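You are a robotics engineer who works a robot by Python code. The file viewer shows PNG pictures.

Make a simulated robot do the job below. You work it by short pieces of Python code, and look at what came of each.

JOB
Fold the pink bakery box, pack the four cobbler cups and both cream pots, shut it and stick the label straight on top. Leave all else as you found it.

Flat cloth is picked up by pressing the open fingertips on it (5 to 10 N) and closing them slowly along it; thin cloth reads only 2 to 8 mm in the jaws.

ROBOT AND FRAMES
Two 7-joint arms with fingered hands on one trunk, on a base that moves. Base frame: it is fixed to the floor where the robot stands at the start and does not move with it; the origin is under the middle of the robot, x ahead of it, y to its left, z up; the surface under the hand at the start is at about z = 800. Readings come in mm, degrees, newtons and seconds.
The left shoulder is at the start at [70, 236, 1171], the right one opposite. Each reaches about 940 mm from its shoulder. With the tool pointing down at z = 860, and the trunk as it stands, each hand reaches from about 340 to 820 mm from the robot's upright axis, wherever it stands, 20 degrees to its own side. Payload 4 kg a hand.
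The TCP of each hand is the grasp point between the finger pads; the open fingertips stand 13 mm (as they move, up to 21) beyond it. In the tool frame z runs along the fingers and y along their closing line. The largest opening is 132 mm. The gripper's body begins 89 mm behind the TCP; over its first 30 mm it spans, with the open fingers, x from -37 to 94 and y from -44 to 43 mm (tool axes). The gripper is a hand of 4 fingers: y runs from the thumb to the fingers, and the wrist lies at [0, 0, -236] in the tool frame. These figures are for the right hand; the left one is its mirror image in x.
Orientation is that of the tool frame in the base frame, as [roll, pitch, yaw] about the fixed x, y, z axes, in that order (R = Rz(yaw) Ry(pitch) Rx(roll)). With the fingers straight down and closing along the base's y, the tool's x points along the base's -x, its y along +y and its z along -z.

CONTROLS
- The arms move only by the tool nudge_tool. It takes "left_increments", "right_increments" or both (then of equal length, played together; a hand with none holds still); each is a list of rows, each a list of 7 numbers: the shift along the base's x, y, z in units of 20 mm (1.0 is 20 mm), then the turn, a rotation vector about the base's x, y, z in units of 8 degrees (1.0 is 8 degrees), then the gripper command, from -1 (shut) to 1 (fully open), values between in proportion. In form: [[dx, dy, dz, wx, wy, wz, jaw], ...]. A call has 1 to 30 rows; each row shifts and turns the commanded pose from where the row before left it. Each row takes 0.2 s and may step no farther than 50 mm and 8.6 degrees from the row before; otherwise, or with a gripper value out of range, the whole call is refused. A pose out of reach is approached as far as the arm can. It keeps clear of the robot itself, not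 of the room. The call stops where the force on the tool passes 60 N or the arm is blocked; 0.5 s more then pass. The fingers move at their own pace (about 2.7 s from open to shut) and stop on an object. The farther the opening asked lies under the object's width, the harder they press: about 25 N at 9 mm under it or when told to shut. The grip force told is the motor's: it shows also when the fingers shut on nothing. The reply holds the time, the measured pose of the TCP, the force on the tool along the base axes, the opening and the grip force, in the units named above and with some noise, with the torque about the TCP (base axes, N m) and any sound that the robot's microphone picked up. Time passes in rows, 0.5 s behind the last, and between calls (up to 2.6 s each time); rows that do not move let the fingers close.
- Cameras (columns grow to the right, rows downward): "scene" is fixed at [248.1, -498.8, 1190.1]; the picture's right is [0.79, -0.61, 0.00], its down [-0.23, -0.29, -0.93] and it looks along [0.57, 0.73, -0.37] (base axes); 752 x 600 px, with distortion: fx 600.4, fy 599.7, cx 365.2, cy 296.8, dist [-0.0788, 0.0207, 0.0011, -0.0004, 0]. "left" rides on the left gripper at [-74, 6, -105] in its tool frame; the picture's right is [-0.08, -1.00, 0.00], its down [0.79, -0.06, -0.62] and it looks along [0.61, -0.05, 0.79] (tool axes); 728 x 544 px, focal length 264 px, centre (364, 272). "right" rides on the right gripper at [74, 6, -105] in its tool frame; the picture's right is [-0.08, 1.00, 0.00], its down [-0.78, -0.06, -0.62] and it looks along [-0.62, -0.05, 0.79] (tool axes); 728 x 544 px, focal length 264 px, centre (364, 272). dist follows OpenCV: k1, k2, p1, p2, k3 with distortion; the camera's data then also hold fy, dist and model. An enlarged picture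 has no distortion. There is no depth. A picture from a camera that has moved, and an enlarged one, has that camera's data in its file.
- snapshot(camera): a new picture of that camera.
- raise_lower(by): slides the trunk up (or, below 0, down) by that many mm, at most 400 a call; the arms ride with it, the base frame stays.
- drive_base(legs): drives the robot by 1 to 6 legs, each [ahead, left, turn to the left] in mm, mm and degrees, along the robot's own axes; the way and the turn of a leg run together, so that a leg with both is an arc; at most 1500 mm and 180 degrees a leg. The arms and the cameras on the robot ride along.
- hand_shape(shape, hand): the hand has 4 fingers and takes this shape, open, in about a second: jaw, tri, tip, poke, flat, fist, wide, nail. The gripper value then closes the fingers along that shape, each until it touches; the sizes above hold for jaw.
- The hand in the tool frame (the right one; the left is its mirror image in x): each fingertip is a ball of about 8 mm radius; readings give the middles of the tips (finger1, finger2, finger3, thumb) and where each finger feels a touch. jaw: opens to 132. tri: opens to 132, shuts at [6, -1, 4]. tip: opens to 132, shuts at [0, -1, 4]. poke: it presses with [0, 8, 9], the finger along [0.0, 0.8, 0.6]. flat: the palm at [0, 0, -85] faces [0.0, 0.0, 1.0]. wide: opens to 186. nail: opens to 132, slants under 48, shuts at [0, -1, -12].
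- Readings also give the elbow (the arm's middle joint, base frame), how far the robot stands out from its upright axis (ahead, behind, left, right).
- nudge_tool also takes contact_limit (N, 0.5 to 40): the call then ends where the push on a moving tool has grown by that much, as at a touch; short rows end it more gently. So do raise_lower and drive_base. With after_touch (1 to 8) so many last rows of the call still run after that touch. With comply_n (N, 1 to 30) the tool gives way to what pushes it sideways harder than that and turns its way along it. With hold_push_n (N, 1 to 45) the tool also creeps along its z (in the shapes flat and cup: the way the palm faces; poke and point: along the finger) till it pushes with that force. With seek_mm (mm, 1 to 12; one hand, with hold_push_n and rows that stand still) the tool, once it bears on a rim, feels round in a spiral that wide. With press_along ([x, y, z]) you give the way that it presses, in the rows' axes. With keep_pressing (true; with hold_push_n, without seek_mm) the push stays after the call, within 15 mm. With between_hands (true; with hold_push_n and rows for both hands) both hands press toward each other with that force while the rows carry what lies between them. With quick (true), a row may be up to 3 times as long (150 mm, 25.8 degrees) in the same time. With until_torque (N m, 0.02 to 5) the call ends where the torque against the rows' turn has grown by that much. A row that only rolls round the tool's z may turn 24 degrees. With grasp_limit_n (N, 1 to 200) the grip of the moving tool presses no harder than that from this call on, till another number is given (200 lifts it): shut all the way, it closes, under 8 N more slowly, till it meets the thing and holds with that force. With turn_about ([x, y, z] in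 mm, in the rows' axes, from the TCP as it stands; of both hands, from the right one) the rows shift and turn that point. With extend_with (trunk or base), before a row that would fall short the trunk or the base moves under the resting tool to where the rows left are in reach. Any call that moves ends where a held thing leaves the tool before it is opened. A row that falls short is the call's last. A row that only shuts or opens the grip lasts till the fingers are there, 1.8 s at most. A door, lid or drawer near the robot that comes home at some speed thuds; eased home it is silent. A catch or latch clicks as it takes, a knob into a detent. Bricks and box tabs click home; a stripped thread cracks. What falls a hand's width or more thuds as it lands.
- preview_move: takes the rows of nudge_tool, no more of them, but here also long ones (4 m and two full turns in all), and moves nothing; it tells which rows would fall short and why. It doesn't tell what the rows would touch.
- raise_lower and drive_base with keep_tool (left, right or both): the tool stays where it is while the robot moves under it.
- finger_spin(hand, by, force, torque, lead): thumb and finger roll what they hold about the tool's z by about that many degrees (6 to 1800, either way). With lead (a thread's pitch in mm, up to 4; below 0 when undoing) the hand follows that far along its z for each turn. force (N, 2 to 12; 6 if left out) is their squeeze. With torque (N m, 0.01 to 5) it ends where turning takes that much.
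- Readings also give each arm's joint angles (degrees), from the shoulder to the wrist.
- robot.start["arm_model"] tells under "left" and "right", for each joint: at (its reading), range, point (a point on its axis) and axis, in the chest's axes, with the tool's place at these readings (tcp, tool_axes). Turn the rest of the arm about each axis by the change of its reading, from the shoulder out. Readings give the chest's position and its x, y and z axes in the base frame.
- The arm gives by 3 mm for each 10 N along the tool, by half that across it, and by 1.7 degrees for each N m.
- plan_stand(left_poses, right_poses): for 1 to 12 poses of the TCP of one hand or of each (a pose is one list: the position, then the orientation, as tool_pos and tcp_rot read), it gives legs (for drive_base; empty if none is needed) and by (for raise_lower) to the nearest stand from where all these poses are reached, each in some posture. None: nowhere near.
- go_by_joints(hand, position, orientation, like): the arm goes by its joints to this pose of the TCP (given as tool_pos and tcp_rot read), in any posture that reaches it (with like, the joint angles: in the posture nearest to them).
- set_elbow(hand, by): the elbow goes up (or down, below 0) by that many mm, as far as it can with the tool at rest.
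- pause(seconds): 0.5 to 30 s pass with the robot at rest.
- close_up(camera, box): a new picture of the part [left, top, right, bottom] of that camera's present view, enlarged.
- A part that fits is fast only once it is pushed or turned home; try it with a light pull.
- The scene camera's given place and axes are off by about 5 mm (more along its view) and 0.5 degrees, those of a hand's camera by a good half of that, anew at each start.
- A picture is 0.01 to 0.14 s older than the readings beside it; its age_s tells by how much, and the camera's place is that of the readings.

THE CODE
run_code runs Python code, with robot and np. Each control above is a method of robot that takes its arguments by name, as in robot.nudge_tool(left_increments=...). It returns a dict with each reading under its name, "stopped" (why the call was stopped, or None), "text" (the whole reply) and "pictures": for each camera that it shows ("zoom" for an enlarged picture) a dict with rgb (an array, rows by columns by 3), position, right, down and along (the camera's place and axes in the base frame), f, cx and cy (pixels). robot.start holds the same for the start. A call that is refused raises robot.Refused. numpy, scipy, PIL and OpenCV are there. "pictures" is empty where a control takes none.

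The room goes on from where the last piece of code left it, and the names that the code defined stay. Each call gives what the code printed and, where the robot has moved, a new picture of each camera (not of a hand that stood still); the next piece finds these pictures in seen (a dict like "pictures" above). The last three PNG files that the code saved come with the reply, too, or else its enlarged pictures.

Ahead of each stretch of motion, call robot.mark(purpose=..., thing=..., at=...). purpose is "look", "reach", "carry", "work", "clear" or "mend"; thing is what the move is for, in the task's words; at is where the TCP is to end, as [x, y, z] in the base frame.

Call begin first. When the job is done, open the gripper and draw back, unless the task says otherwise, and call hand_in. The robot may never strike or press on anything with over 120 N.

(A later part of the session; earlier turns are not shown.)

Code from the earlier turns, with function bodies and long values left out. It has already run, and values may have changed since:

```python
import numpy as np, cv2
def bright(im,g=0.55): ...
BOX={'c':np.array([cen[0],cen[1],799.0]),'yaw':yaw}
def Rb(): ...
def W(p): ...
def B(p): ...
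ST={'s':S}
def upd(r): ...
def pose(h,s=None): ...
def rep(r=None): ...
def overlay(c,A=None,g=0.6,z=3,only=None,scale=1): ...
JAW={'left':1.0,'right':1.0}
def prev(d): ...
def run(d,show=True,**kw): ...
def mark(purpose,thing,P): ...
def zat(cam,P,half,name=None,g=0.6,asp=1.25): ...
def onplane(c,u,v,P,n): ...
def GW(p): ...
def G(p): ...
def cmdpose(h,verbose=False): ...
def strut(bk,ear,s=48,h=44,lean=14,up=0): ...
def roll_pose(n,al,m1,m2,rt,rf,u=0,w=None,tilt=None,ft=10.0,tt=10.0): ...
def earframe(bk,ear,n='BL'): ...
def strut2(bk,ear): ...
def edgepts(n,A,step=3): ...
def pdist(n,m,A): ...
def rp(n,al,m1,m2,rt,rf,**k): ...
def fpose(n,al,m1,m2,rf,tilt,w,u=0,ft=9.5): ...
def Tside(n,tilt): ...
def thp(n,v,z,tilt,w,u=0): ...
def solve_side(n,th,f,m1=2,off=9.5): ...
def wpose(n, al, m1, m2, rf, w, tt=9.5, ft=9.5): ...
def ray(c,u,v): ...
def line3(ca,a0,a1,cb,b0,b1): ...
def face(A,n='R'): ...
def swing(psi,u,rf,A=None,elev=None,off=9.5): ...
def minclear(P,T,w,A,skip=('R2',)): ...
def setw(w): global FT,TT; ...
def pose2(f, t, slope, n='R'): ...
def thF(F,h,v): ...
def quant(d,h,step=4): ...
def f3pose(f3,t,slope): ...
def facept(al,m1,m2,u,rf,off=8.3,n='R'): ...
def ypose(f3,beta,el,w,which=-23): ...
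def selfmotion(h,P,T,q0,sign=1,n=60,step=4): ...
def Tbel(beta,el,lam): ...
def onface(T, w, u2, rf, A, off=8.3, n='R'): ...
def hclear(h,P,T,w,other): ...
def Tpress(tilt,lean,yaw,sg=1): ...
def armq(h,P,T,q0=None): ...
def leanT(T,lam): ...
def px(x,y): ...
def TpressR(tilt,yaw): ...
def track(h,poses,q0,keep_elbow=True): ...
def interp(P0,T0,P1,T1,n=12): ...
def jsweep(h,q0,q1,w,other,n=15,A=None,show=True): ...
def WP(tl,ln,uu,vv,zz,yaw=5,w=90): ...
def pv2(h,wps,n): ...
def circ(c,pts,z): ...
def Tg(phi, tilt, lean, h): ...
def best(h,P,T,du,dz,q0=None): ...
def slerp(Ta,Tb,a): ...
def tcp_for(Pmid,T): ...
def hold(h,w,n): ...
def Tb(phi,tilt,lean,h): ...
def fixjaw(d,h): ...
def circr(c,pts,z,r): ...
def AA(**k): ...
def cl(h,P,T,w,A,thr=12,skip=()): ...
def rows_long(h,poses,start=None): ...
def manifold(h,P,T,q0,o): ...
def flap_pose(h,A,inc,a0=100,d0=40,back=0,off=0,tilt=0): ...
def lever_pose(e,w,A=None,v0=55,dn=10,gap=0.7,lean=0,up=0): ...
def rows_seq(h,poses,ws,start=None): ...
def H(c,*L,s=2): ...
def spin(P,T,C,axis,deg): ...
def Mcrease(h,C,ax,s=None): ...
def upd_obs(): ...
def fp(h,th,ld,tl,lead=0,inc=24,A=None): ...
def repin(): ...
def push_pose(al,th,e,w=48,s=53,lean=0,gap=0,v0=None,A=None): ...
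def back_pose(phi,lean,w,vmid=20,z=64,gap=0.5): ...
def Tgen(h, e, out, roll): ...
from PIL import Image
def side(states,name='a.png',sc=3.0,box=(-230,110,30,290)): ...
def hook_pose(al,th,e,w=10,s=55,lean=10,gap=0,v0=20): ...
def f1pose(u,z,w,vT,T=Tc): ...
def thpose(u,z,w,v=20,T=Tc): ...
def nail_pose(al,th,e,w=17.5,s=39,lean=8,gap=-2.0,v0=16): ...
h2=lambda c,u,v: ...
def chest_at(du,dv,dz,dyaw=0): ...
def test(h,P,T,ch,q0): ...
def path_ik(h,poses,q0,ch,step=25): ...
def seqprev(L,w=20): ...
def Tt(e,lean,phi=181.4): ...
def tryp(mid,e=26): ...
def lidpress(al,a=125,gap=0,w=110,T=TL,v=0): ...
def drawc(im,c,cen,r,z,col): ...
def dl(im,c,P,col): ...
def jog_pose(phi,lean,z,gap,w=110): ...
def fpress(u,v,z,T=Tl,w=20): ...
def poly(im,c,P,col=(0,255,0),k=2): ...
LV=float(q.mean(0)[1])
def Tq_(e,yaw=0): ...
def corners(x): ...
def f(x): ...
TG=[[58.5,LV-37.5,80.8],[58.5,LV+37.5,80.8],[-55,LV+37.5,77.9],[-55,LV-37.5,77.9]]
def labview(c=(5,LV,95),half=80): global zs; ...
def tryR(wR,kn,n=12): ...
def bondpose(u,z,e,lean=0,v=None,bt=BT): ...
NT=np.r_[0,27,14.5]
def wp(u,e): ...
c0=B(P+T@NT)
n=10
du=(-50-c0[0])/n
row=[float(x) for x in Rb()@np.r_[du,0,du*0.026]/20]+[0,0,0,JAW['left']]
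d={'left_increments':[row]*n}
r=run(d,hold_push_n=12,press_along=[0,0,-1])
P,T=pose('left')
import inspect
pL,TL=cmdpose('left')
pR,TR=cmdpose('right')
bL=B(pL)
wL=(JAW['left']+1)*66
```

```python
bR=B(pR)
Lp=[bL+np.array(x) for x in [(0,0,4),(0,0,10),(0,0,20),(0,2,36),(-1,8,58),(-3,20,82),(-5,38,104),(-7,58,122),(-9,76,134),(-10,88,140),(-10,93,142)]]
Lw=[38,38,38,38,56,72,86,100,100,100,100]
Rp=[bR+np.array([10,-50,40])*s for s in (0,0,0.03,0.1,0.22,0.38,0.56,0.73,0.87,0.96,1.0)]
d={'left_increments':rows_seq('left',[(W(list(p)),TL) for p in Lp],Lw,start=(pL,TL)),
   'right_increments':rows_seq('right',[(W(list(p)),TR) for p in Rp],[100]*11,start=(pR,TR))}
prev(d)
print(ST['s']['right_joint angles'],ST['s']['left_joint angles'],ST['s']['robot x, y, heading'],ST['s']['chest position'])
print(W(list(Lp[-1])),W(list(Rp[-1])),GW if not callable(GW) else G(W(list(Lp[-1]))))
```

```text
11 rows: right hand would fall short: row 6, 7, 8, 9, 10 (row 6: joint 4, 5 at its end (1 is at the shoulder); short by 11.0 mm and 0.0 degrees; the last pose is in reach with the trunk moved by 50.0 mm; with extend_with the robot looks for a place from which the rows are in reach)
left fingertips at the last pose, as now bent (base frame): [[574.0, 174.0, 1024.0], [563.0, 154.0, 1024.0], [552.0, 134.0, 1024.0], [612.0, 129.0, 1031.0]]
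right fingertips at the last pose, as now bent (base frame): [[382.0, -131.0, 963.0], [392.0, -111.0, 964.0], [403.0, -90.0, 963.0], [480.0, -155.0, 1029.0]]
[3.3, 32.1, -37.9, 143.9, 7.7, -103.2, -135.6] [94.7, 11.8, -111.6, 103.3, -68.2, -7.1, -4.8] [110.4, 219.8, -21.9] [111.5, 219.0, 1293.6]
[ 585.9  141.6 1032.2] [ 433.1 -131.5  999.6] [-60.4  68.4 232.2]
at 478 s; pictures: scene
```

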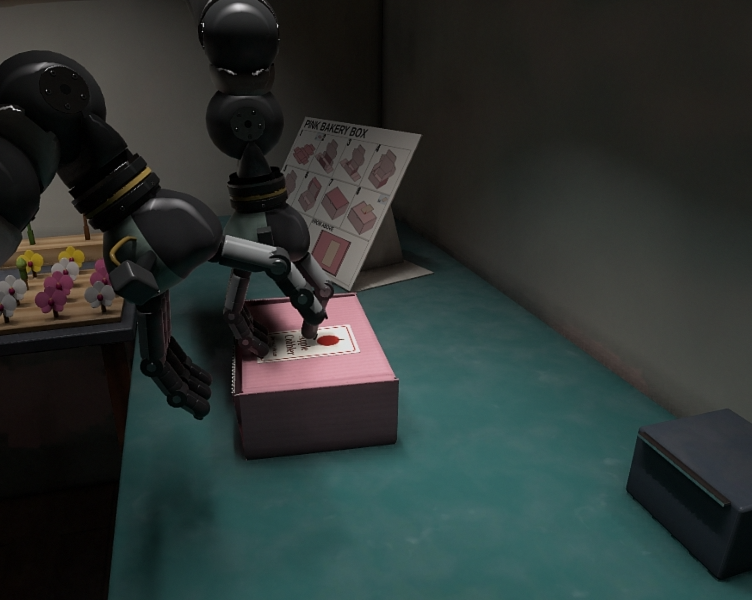

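```python
Lp=[bL+np.array(x) for x in [(0,0,4),(0,0,10),(0,0,19),(0,1,31),(-1,6,45),(-3,16,58),(-5,30,68),(-7,44,75),(-9,54,79),(-10,58,80)]]
Lw=[38,38,38,38,54,68,82,100,100,100]
d={'left_increments':rows_seq('left',[(W(list(p)),TL) for p in Lp],Lw,start=(pL,TL))}
prev(d)
mark('clear','label on the bakery box',W(list(Lp[-1])))
r=run(d)
labview((5,-20,85),150)
```

```text
10 rows: every row is in reach
left fingertips at the last pose, as now bent (base frame): [[558.0, 143.0, 962.0], [547.0, 122.0, 962.0], [536.0, 102.0, 962.0], [596.0, 97.0, 969.0]]
t 481.0 stopped: None
left B [-39.3  37.3 170.6] z [0.11, -0.0, -0.99] y [-0.99, 0.01, -0.11] F [-0.2  0.7 -0.7] w 96.3 g 0.1 q [104, 23, -109, 115, -72, -1, -4]
right B [ -59.5 -191.   159.5] z [0.55, 0.0, -0.84] y [-0.84, -0.0, -0.55] F [-0.3  0.1 -0.2] w 100.4 g 0.0 q [3, 32, -38, 144, 8, -103, -135]
at 481 s; pictures: scene, left, a.png
```

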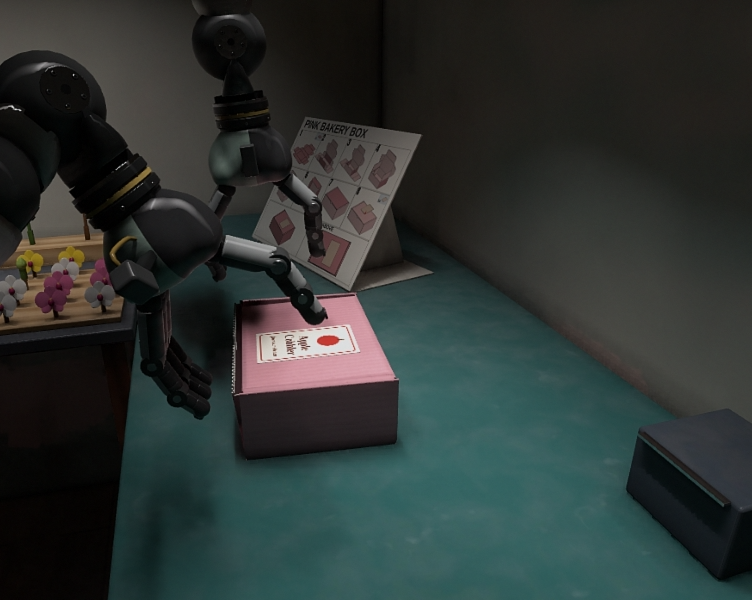

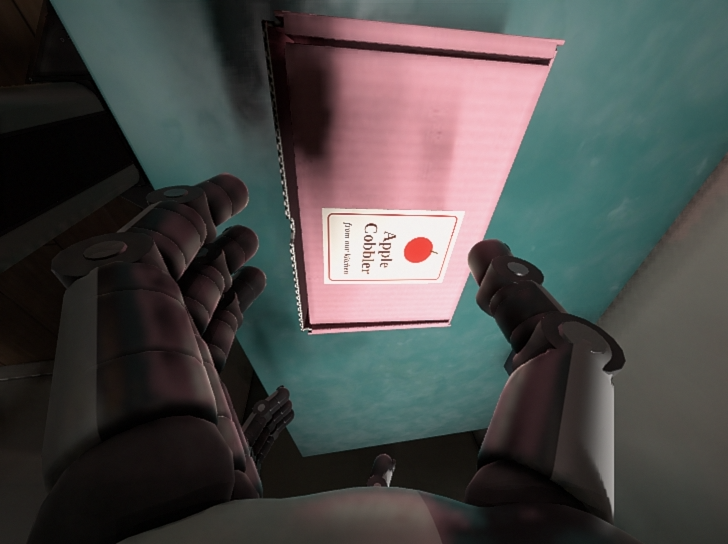

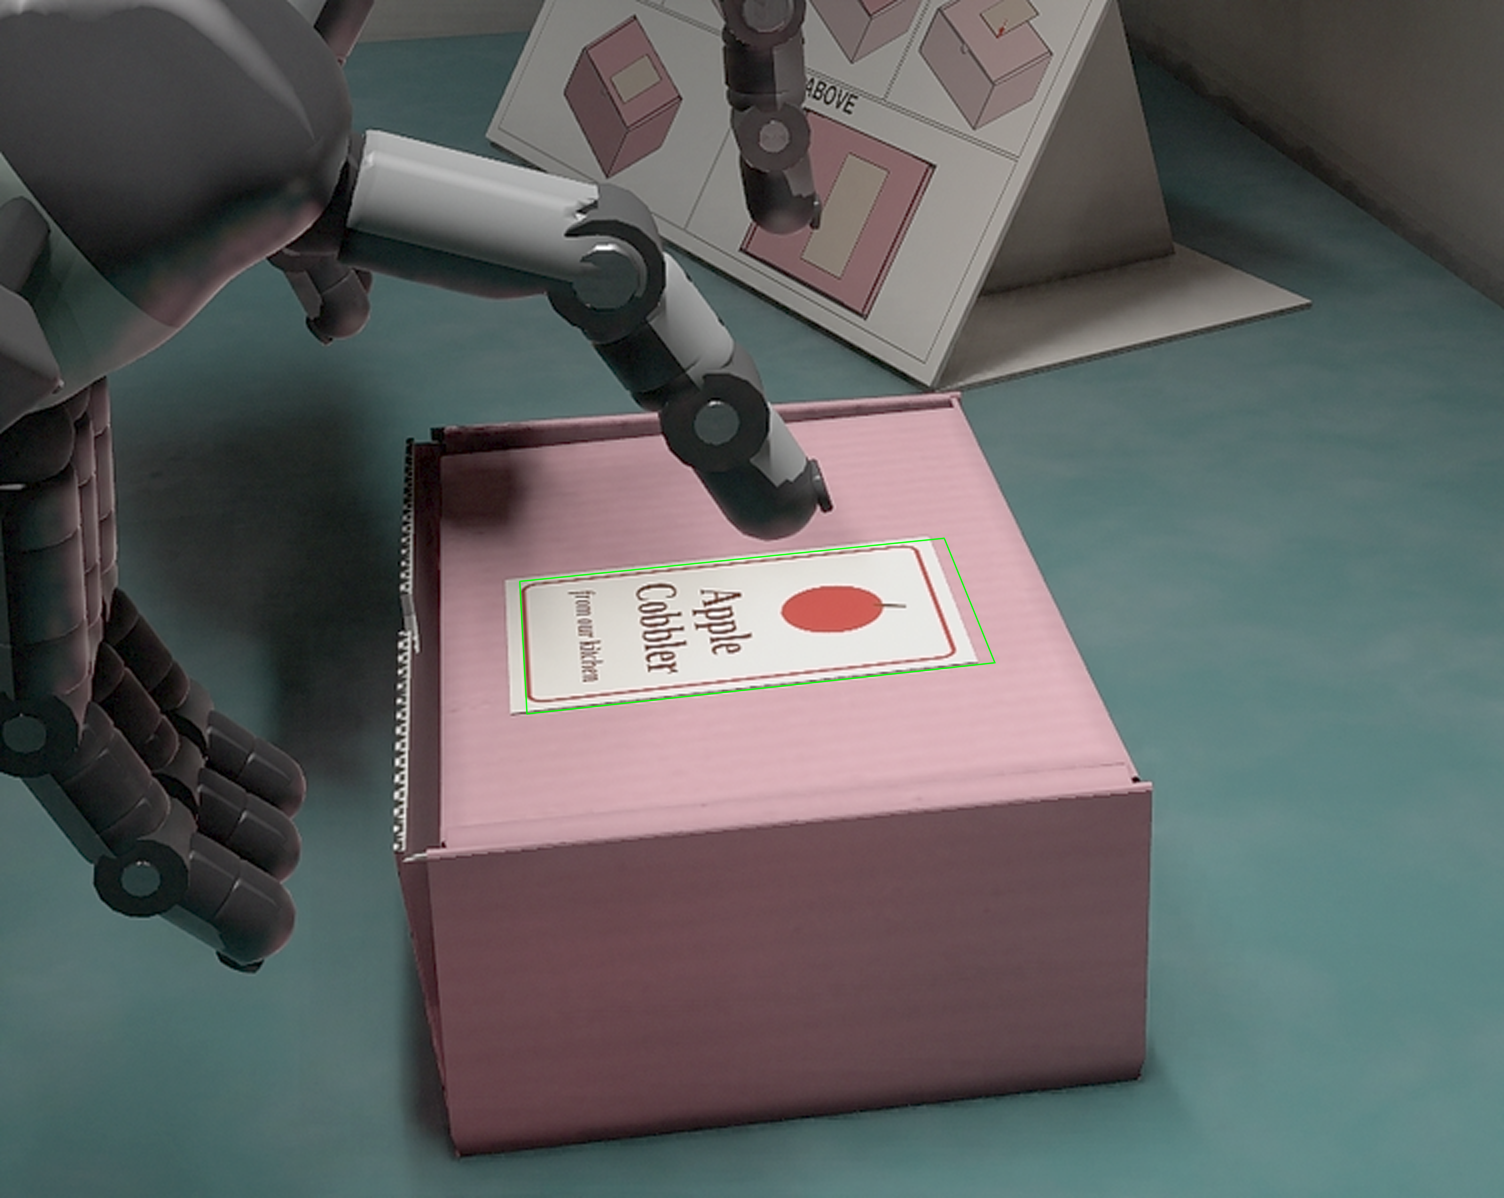

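```python
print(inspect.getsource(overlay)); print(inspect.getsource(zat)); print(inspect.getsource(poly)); print(TG, BOX)
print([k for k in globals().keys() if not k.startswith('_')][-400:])
z1=zat('scene',W([-85,-40,50]),110,'a.png',0.45)
z2=zat('left',W([-80,0,85]),130,'b.png',0.5)
z3=zat('right',W([-80,-60,50]),130,'c.png',0.5)
```

```text
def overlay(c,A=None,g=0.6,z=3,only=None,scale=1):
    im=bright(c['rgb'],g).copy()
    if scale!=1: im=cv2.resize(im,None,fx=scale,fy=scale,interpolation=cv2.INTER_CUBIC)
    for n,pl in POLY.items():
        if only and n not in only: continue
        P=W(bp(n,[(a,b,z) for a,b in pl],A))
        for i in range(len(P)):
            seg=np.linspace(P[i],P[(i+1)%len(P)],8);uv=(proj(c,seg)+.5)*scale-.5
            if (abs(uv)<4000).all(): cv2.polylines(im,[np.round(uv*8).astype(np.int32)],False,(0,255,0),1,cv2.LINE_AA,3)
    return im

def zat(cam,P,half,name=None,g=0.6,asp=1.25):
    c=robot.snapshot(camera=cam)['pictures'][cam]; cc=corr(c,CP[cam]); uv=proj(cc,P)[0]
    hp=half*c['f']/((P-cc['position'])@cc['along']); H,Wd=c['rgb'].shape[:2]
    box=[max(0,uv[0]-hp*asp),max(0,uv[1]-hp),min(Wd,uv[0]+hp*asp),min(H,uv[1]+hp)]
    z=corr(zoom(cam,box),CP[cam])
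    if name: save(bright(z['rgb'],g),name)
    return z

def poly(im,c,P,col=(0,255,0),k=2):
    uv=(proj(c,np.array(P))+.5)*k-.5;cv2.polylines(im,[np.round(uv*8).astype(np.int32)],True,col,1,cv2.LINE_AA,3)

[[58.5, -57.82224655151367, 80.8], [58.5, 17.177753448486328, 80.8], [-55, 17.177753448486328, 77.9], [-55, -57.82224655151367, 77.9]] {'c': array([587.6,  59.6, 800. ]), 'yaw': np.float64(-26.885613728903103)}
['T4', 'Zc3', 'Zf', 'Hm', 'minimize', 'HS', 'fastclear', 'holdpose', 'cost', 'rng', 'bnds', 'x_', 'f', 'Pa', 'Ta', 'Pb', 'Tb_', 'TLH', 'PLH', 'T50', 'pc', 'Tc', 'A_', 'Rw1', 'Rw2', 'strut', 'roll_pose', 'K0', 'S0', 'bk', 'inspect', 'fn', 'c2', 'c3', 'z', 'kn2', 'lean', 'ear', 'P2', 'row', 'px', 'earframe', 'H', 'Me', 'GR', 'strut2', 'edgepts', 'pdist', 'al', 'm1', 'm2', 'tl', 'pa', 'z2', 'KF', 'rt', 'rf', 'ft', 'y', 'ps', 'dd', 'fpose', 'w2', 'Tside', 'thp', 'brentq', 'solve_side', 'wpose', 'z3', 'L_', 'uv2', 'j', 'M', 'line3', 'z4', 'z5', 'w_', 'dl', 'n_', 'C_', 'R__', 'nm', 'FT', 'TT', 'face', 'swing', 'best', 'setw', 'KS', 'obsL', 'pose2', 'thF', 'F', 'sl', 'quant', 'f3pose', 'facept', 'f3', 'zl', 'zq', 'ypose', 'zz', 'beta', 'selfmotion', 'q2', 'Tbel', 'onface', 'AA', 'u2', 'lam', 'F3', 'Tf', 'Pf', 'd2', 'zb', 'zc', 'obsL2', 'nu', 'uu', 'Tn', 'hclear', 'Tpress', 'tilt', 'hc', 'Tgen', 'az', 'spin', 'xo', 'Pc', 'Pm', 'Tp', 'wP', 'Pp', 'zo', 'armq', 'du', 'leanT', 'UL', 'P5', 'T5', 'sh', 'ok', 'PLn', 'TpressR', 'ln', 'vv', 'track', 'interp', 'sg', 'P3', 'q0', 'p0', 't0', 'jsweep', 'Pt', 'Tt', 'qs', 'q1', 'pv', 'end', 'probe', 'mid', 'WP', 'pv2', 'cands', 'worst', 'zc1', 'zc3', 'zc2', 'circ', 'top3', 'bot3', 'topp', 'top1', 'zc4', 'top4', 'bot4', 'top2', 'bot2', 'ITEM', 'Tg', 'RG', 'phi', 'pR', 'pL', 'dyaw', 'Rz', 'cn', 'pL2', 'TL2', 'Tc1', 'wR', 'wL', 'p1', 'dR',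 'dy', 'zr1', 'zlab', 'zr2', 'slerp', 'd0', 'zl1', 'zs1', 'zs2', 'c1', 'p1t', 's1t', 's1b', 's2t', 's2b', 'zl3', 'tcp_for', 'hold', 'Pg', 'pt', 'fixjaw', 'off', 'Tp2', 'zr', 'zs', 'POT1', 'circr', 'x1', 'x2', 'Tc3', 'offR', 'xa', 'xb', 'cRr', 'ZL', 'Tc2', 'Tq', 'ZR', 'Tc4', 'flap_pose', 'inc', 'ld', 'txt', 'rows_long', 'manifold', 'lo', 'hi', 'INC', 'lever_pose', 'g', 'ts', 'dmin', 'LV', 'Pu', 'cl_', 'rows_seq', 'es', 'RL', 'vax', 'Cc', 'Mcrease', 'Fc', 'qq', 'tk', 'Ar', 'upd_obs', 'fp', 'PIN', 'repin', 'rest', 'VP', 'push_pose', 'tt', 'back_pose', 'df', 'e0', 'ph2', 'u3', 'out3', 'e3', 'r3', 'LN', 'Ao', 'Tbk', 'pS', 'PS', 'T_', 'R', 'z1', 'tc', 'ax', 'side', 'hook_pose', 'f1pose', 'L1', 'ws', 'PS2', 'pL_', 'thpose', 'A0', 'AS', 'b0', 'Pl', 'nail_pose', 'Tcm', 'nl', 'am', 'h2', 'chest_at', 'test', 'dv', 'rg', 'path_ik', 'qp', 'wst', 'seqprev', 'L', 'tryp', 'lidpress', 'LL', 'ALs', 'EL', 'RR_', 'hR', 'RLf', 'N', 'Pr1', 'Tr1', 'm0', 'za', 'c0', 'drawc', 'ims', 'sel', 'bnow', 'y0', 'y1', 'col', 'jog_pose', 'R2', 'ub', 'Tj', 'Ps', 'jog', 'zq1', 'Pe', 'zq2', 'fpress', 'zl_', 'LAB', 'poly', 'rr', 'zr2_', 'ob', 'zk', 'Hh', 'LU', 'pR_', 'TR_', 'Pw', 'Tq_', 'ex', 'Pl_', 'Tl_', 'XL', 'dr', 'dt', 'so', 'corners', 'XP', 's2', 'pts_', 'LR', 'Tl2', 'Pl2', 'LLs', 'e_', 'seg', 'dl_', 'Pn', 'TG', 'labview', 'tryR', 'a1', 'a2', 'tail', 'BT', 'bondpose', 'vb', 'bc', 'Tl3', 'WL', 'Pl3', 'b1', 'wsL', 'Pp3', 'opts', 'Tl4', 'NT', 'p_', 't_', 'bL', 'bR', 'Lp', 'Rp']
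at 481 s; pictures: a.png, b.png, c.png
```

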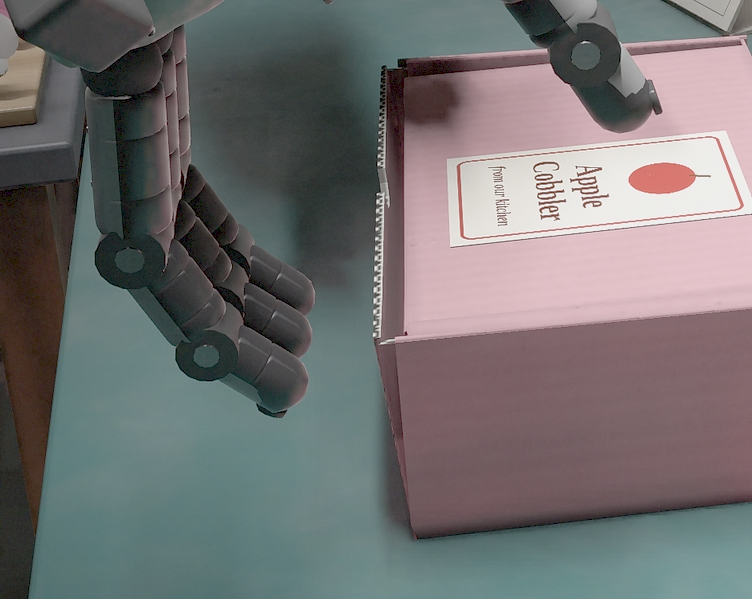

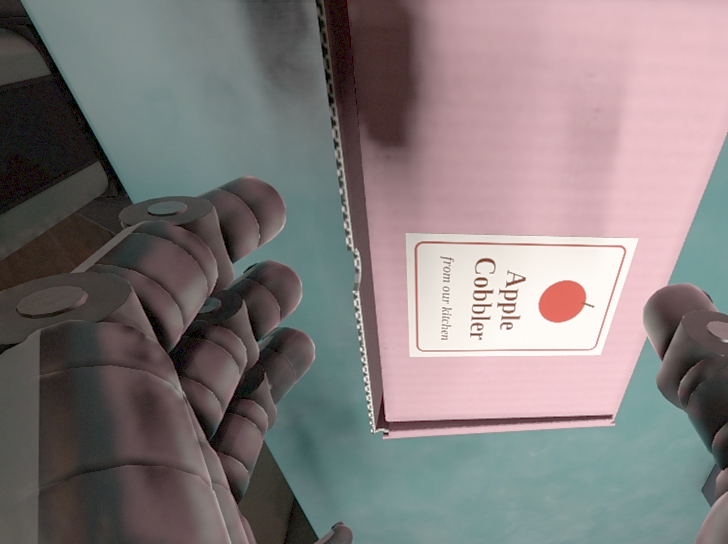

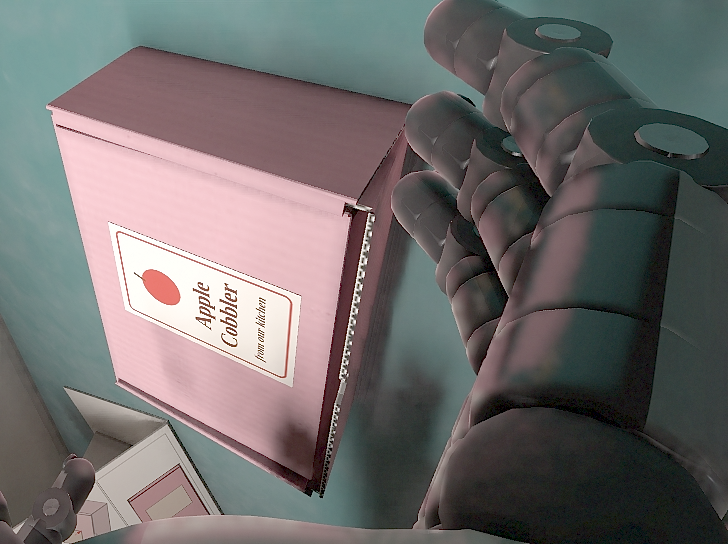

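```python
def info(n):
    c=globals().get(n)
    if isinstance(c,dict) and 'rgb' in c: print(n,c['rgb'].shape,np.round(c['position']),round(c['f']))
for n in list(globals().keys()): info(n)
ims=[bright(globals()[n]['rgb'],0.5) for n in ('zq1','zq2','za','zk') if isinstance(globals().get(n),dict)]
ims=[cv2.resize(i,(752,600)) for i in ims]
while len(ims)<4: ims.append(np.zeros_like(ims[0]))
Image.fromarray(np.vstack([np.hstack(ims[:2]),np.hstack(ims[2:])])).save('a.png')
```

```text
Z1 (599, 752, 3) [ 248. -499. 1190.] 1932
Z2 (599, 752, 3) [ 248. -499. 1190.] 1723
Z3 (599, 752, 3) [ 248. -499. 1190.] 2225
Z4 (544, 728, 3) [ 461. -162. 1077.] 514
Z5 (599, 752, 3) [ 248. -499. 1190.] 1609
Z6 (544, 728, 3) [ 492.  250. 1082.] 718
Z7 (599, 752, 3) [ 248. -499. 1190.] 1761
Z8 (544, 728, 3) [ 461. -162. 1077.] 713
Z9 (599, 752, 3) [ 248. -499. 1190.] 1972
Za (599, 752, 3) [ 251. -493. 1186.] 1932
Zb (599, 752, 3) [ 252. -492. 1185.] 2739
Z (599, 752, 3) [ 248. -499. 1190.] 3496
c (600, 752, 3) [ 252. -492. 1185.] 600
Rr (544, 728, 3) [ 461. -162. 1077.] 264
Ll (544, 728, 3) [ 492.  250. 1082.] 264
sc (600, 752, 3) [ 251. -493. 1186.] 600
l (544, 728, 3) [334. 251. 912.] 264
Zs (599, 752, 3) [ 252. -492. 1185.] 735
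Zn (599, 752, 3) [ 251. -493. 1186.] 4114
Zn2 (544, 728, 3) [430.   7. 907.] 1498
Zc (599, 752, 3) [ 248. -499. 1190.] 1920
Zh (599, 752, 3) [ 252. -492. 1185.] 1947
Zc2 (599, 752, 3) [ 248. -499. 1190.] 4477
pl (544, 728, 3) [654.  86. 999.] 264
Zb2 (599, 752, 3) [ 252. -492. 1185.] 2161
Zv (599, 752, 3) [ 252. -492. 1185.] 1054
Zl (599, 752, 3) [ 252. -492. 1185.] 2802
cr (544, 728, 3) [ 435.   32. 1020.] 264
cl0 (544, 728, 3) [334. 412. 913.] 264
Zc3 (544, 728, 3) [318. 338. 808.] 1598
Zf (544, 728, 3) [197.  31. 847.] 1198
c2 (544, 728, 3) [170.  14. 830.] 264
z2 (544, 728, 3) [ 586.  180. 1070.] 431
z3 (544, 728, 3) [ 360. -124. 1049.] 568
z4 (544, 728, 3) [286. -26. 965.] 1750
z5 (599, 752, 3) [ 252. -492. 1185.] 4662
zl (544, 728, 3) [529.  12. 936.] 488
zz (599, 752, 3) [ 252. -492. 1185.] 1682
zb (599, 752, 3) [ 252. -492. 1185.] 1708
zc (599, 752, 3) [ 252. -492. 1185.] 8100
zo (599, 752, 3) [ 252. -492. 1185.] 1334
zc1 (599, 752, 3) [ 252. -492. 1185.] 3065
zc3 (544, 728, 3) [339. 249. 908.] 1370
zc2 (599, 752, 3) [ 252. -492. 1185.] 2978
zc4 (599, 752, 3) [ 252. -492. 1185.] 6806
zr1 (544, 728, 3) [ 450. -260. 1016.] 1332
zlab (544, 728, 3) [ 450. -260. 1016.] 1132
zr2 (544, 728, 3) [ 450. -260. 1016.] 1892
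zl1 (544, 728, 3) [730. 584. 986.] 1344
zs1 (599, 752, 3) [ 252. -492. 1185.] 7435
zs2 (599, 752, 3) [ 252. -492. 1185.] 8218
zl3 (544, 728, 3) [730. 584. 986.] 1580
zr (544, 728, 3) [ 595. -376. 1001.] 521
zs (599, 752, 3) [ 252. -492. 1185.] 1358
cRr (544, 728, 3) [499. 125. 960.] 264
cl_ (544, 728, 3) [652.  83. 994.] 264
pS (600, 752, 3) [ 248. -499. 1190.] 600
z1 (599, 752, 3) [ 252. -492. 1185.] 1789
pL_ (544, 728, 3) [642.  28. 969.] 264
za (544, 728, 3) [ 523.   73. 1011.] 723
zq1 (599, 752, 3) [ 252. -492. 1185.] 1941
zq2 (599, 752, 3) [ 252. -492. 1185.] 1752
zr2_ (544, 728, 3) [ 521. -348.  918.] 813
zk (599, 752, 3) [ 252. -492. 1185.] 5775
at 481 s; pictures: a.png
```

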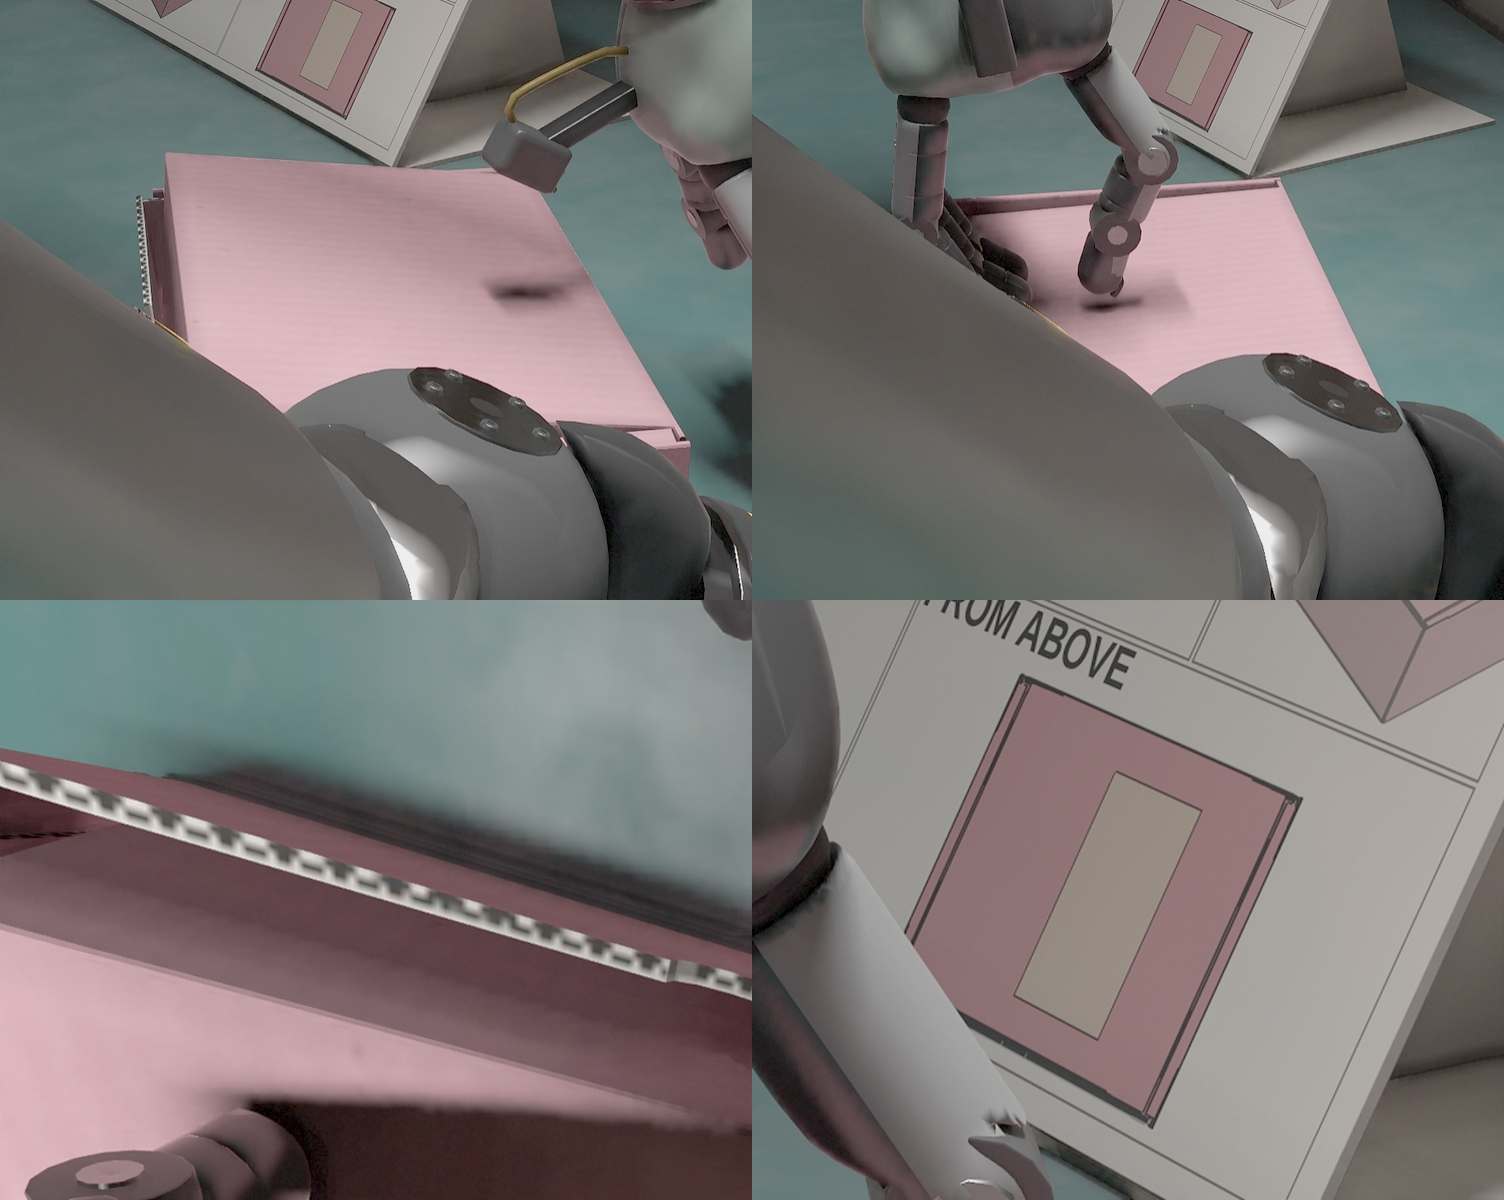

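```python
z1=zat('scene',W([-80,-115,42]),60,'a.png',0.45)
z3=zat('right',W([-80,-115,50]),60,'b.png',0.5)
z2=zat('left',W([0,0,80]),150,'c.png',0.8)
```

```text
at 481 s; pictures: a.png, b.png, c.png
```

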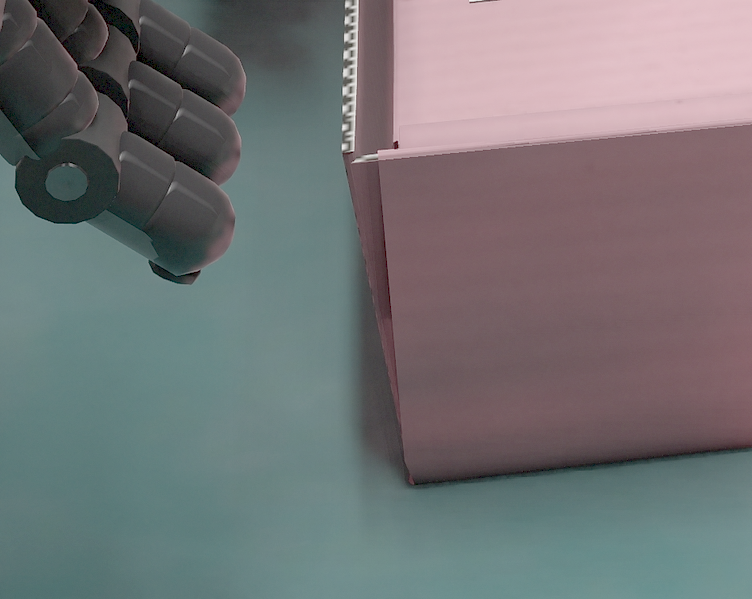

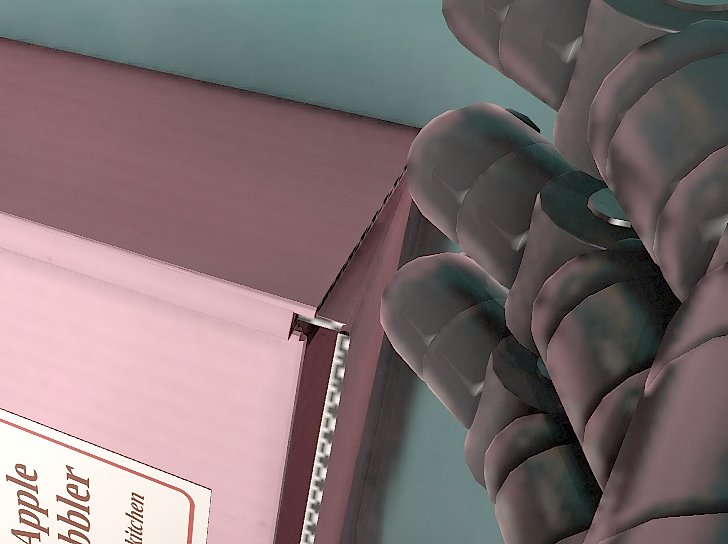

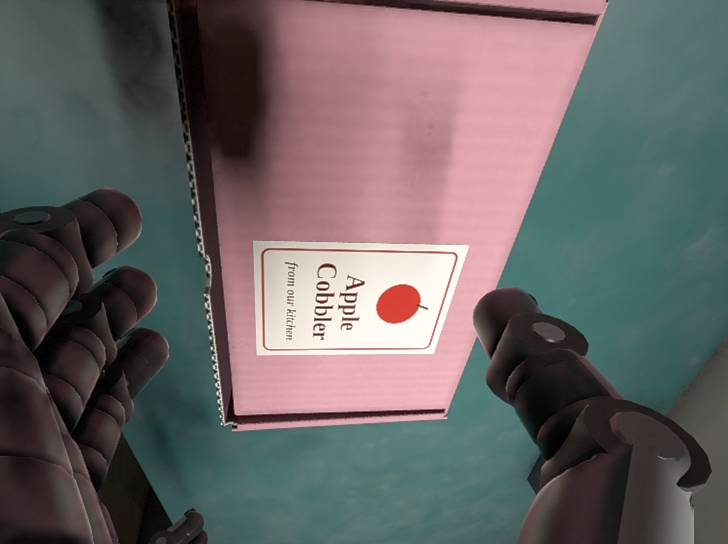

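```python
up=np.array([0,0,1.])
def onl(c,u,v,z): return B(onplane(c,u,v,W([0,0,z]),up))
lab=[onl(z2,253,240,78),onl(z2,469,245,80.8),onl(z2,434,354,80.8),onl(z2,256,355,78)]
print(np.round(lab,1))
ang=lambda a,b:np.degrees(np.arctan2(b[1]-a[1],b[0]-a[0]))
print('label long edges',ang(lab[0],lab[1]),ang(lab[3],lab[2]))
e=[onl(z2,233,430,84),onl(z2,447,418,84)];print('right wall top',np.round(e,1),ang(*e))
e=[onl(z2,235,415,77),onl(z2,445,410,81),onl(z2,597,26,81)];print('lid',np.round(e,1),ang(e[0],e[1]),ang(e[1],e[2]))
bot=onl(z1,412,485,0);print('foot',bot)
vn=Rb()[:,1]
for px in [(380,158),(346,153),(355,163)]:
    print(px,B(onplane(z1,*px,W(list(bot+np.array([0,0 if px[0]==380 else 6,0]))),vn)))
s=ST['s']
for h in ('left','right'):
    p,T=pose(h);print(h,np.round([B(p+T@np.array(t)) for t in s[h+'_fingertips']]))
print(s['trunk travel left (down, up)'])
```

```text
[[-60.3  17.5  78. ]
 [ 55.1  17.5  80.8]
 [ 55.6 -60.4  80.8]
 [-60.9 -59.8  78. ]]
label long edges -0.0313081954343263 -0.30762081804721825
right wall top [[ -78.8 -124.5   84. ]
 [  81.1 -122.8   84. ]] 0.6125028887120041
lid [[ -77.2 -116.7   77. ]
 [  79.  -117.    81. ]
 [  78.9  112.7   81. ]] -0.11237426871423563 90.02177932385752
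foot [ -76.9 -121.2    0. ]
(380, 158) [ -77.3 -121.2   78.5]
(346, 153) [ -84.2 -115.2   76.8]
(355, 163) [ -82.6 -115.2   74.3]
left [[-96.  61. 158.]
 [-96.  38. 159.]
 [-95.  15. 159.]
 [ 19.  37. 173.]]
right [[-105. -214.  123.]
 [-106. -190.  124.]
 [-105. -168.  123.]
 [  -7. -191.  189.]]
[-773.0, 167.0]
at 481 s; pictures: none, as the robot has not moved
```

```python
mark('clear','bakery box',pose('left')[0]+np.array([0,0,90]))
r=upd(robot.raise_lower(by=90)); rep(r)
labview((0,-10,70),150)
```

```text
t 482.6 stopped: None
left B [-38.2  37.4 259.4] z [0.11, -0.0, -0.99] y [-0.99, 0.01, -0.11] F [-0.2 -0.3  1. ] w 99.9 g 0.0 q [104, 23, -110, 116, -71, -1, -4]
right B [ -59.8 -190.3  247.7] z [0.54, 0.0, -0.84] y [-0.84, 0.0, -0.54] F [ 0.4 -0.7 -0.1] w 100.4 g 0.1 q [4, 32, -38, 144, 8, -103, -136]
at 483 s; pictures: scene, right, left, a.png
```

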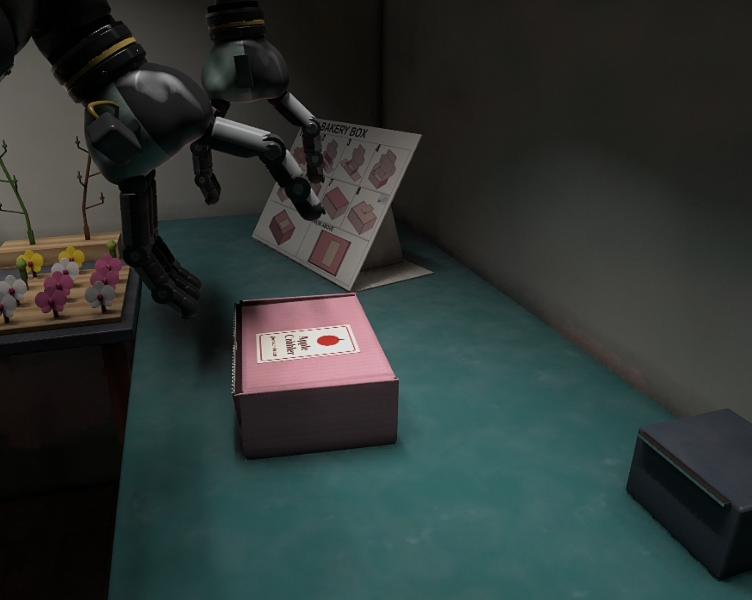

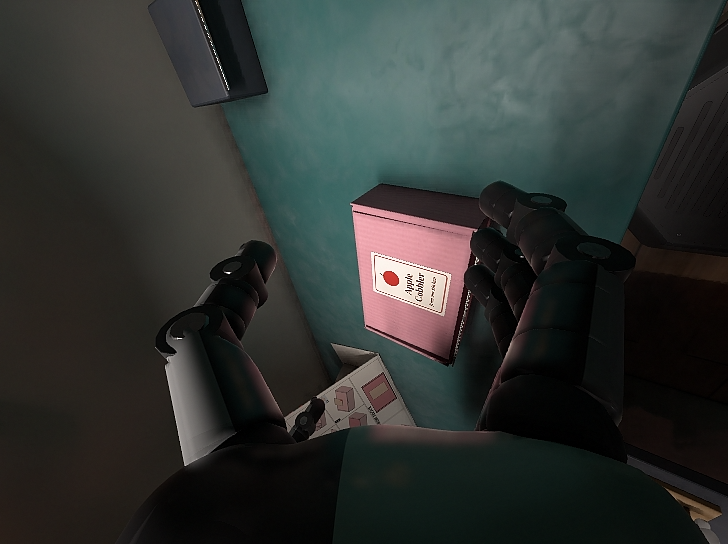

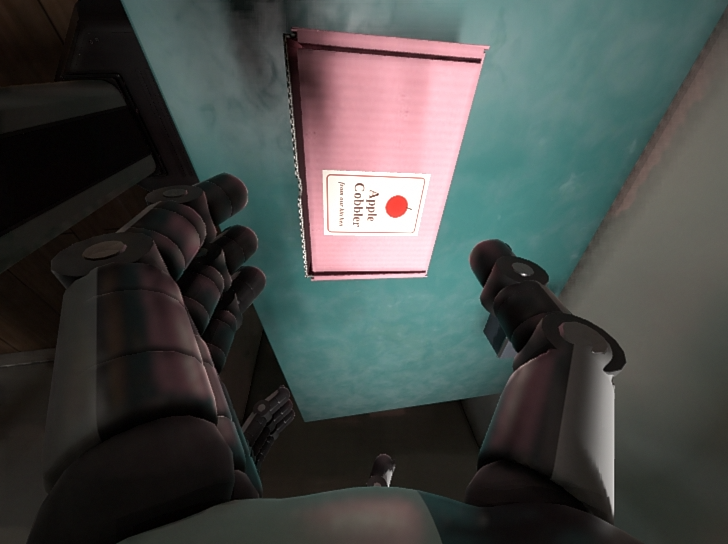

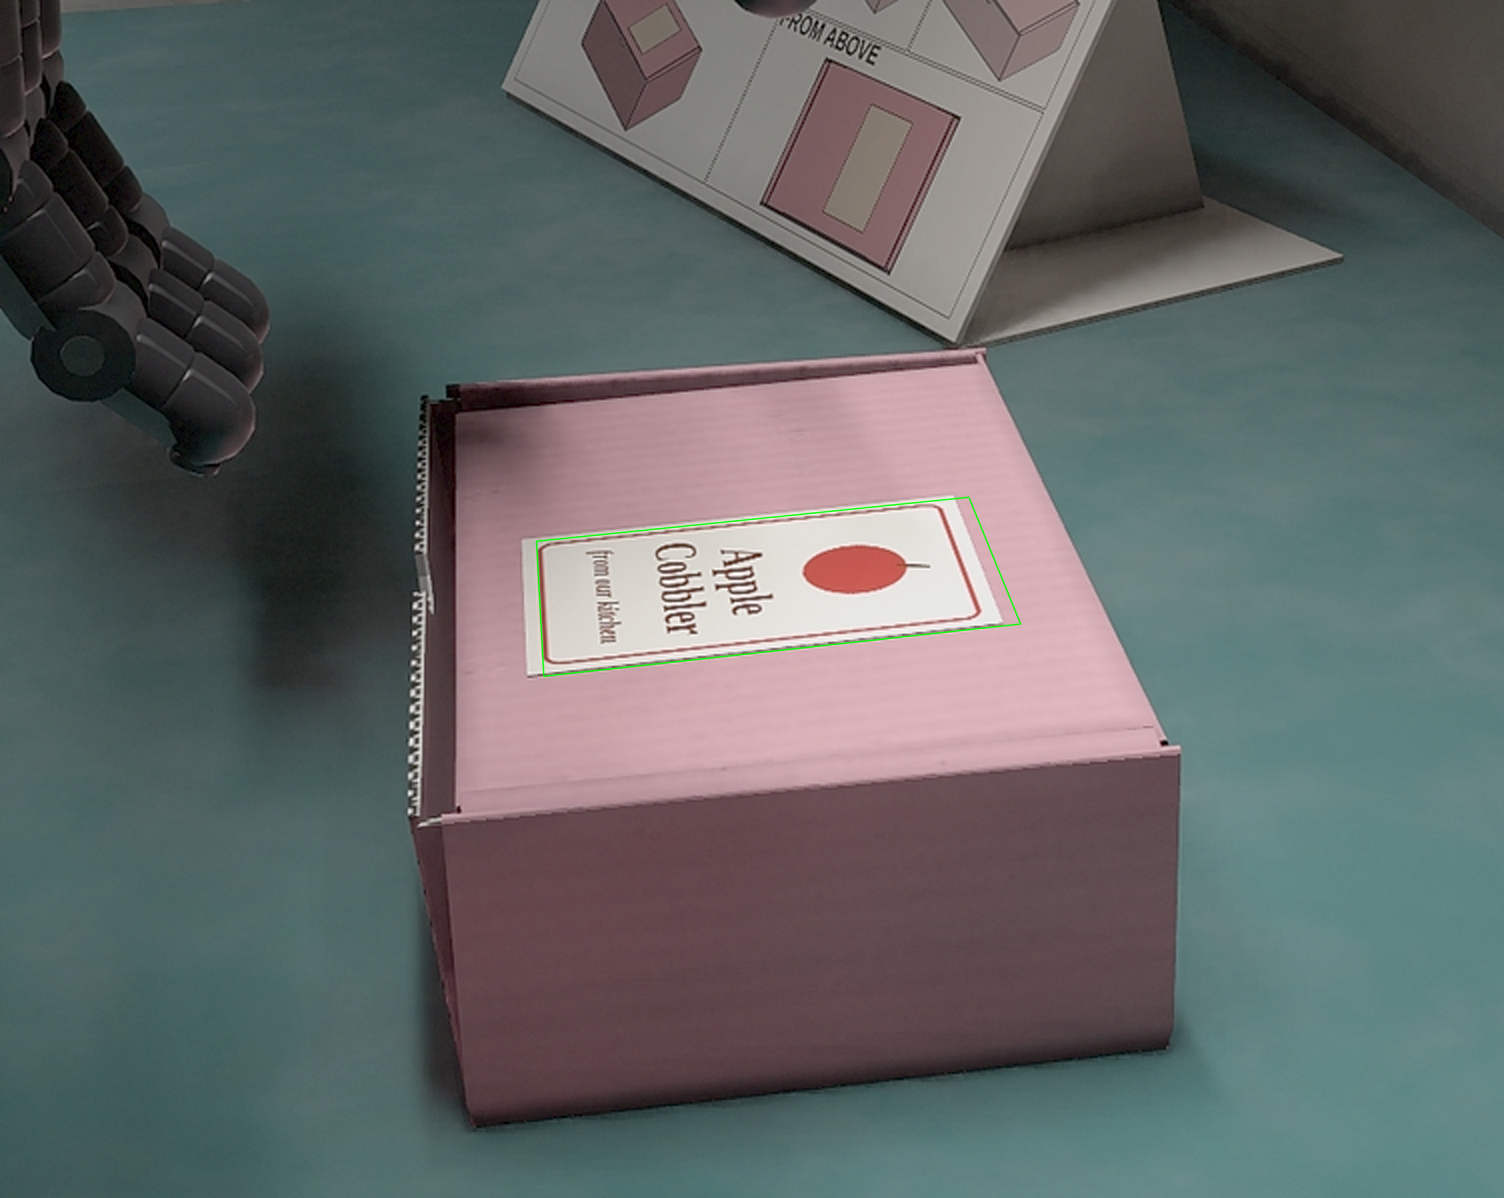

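Request:
hand_in()

```text
Handed in.
```

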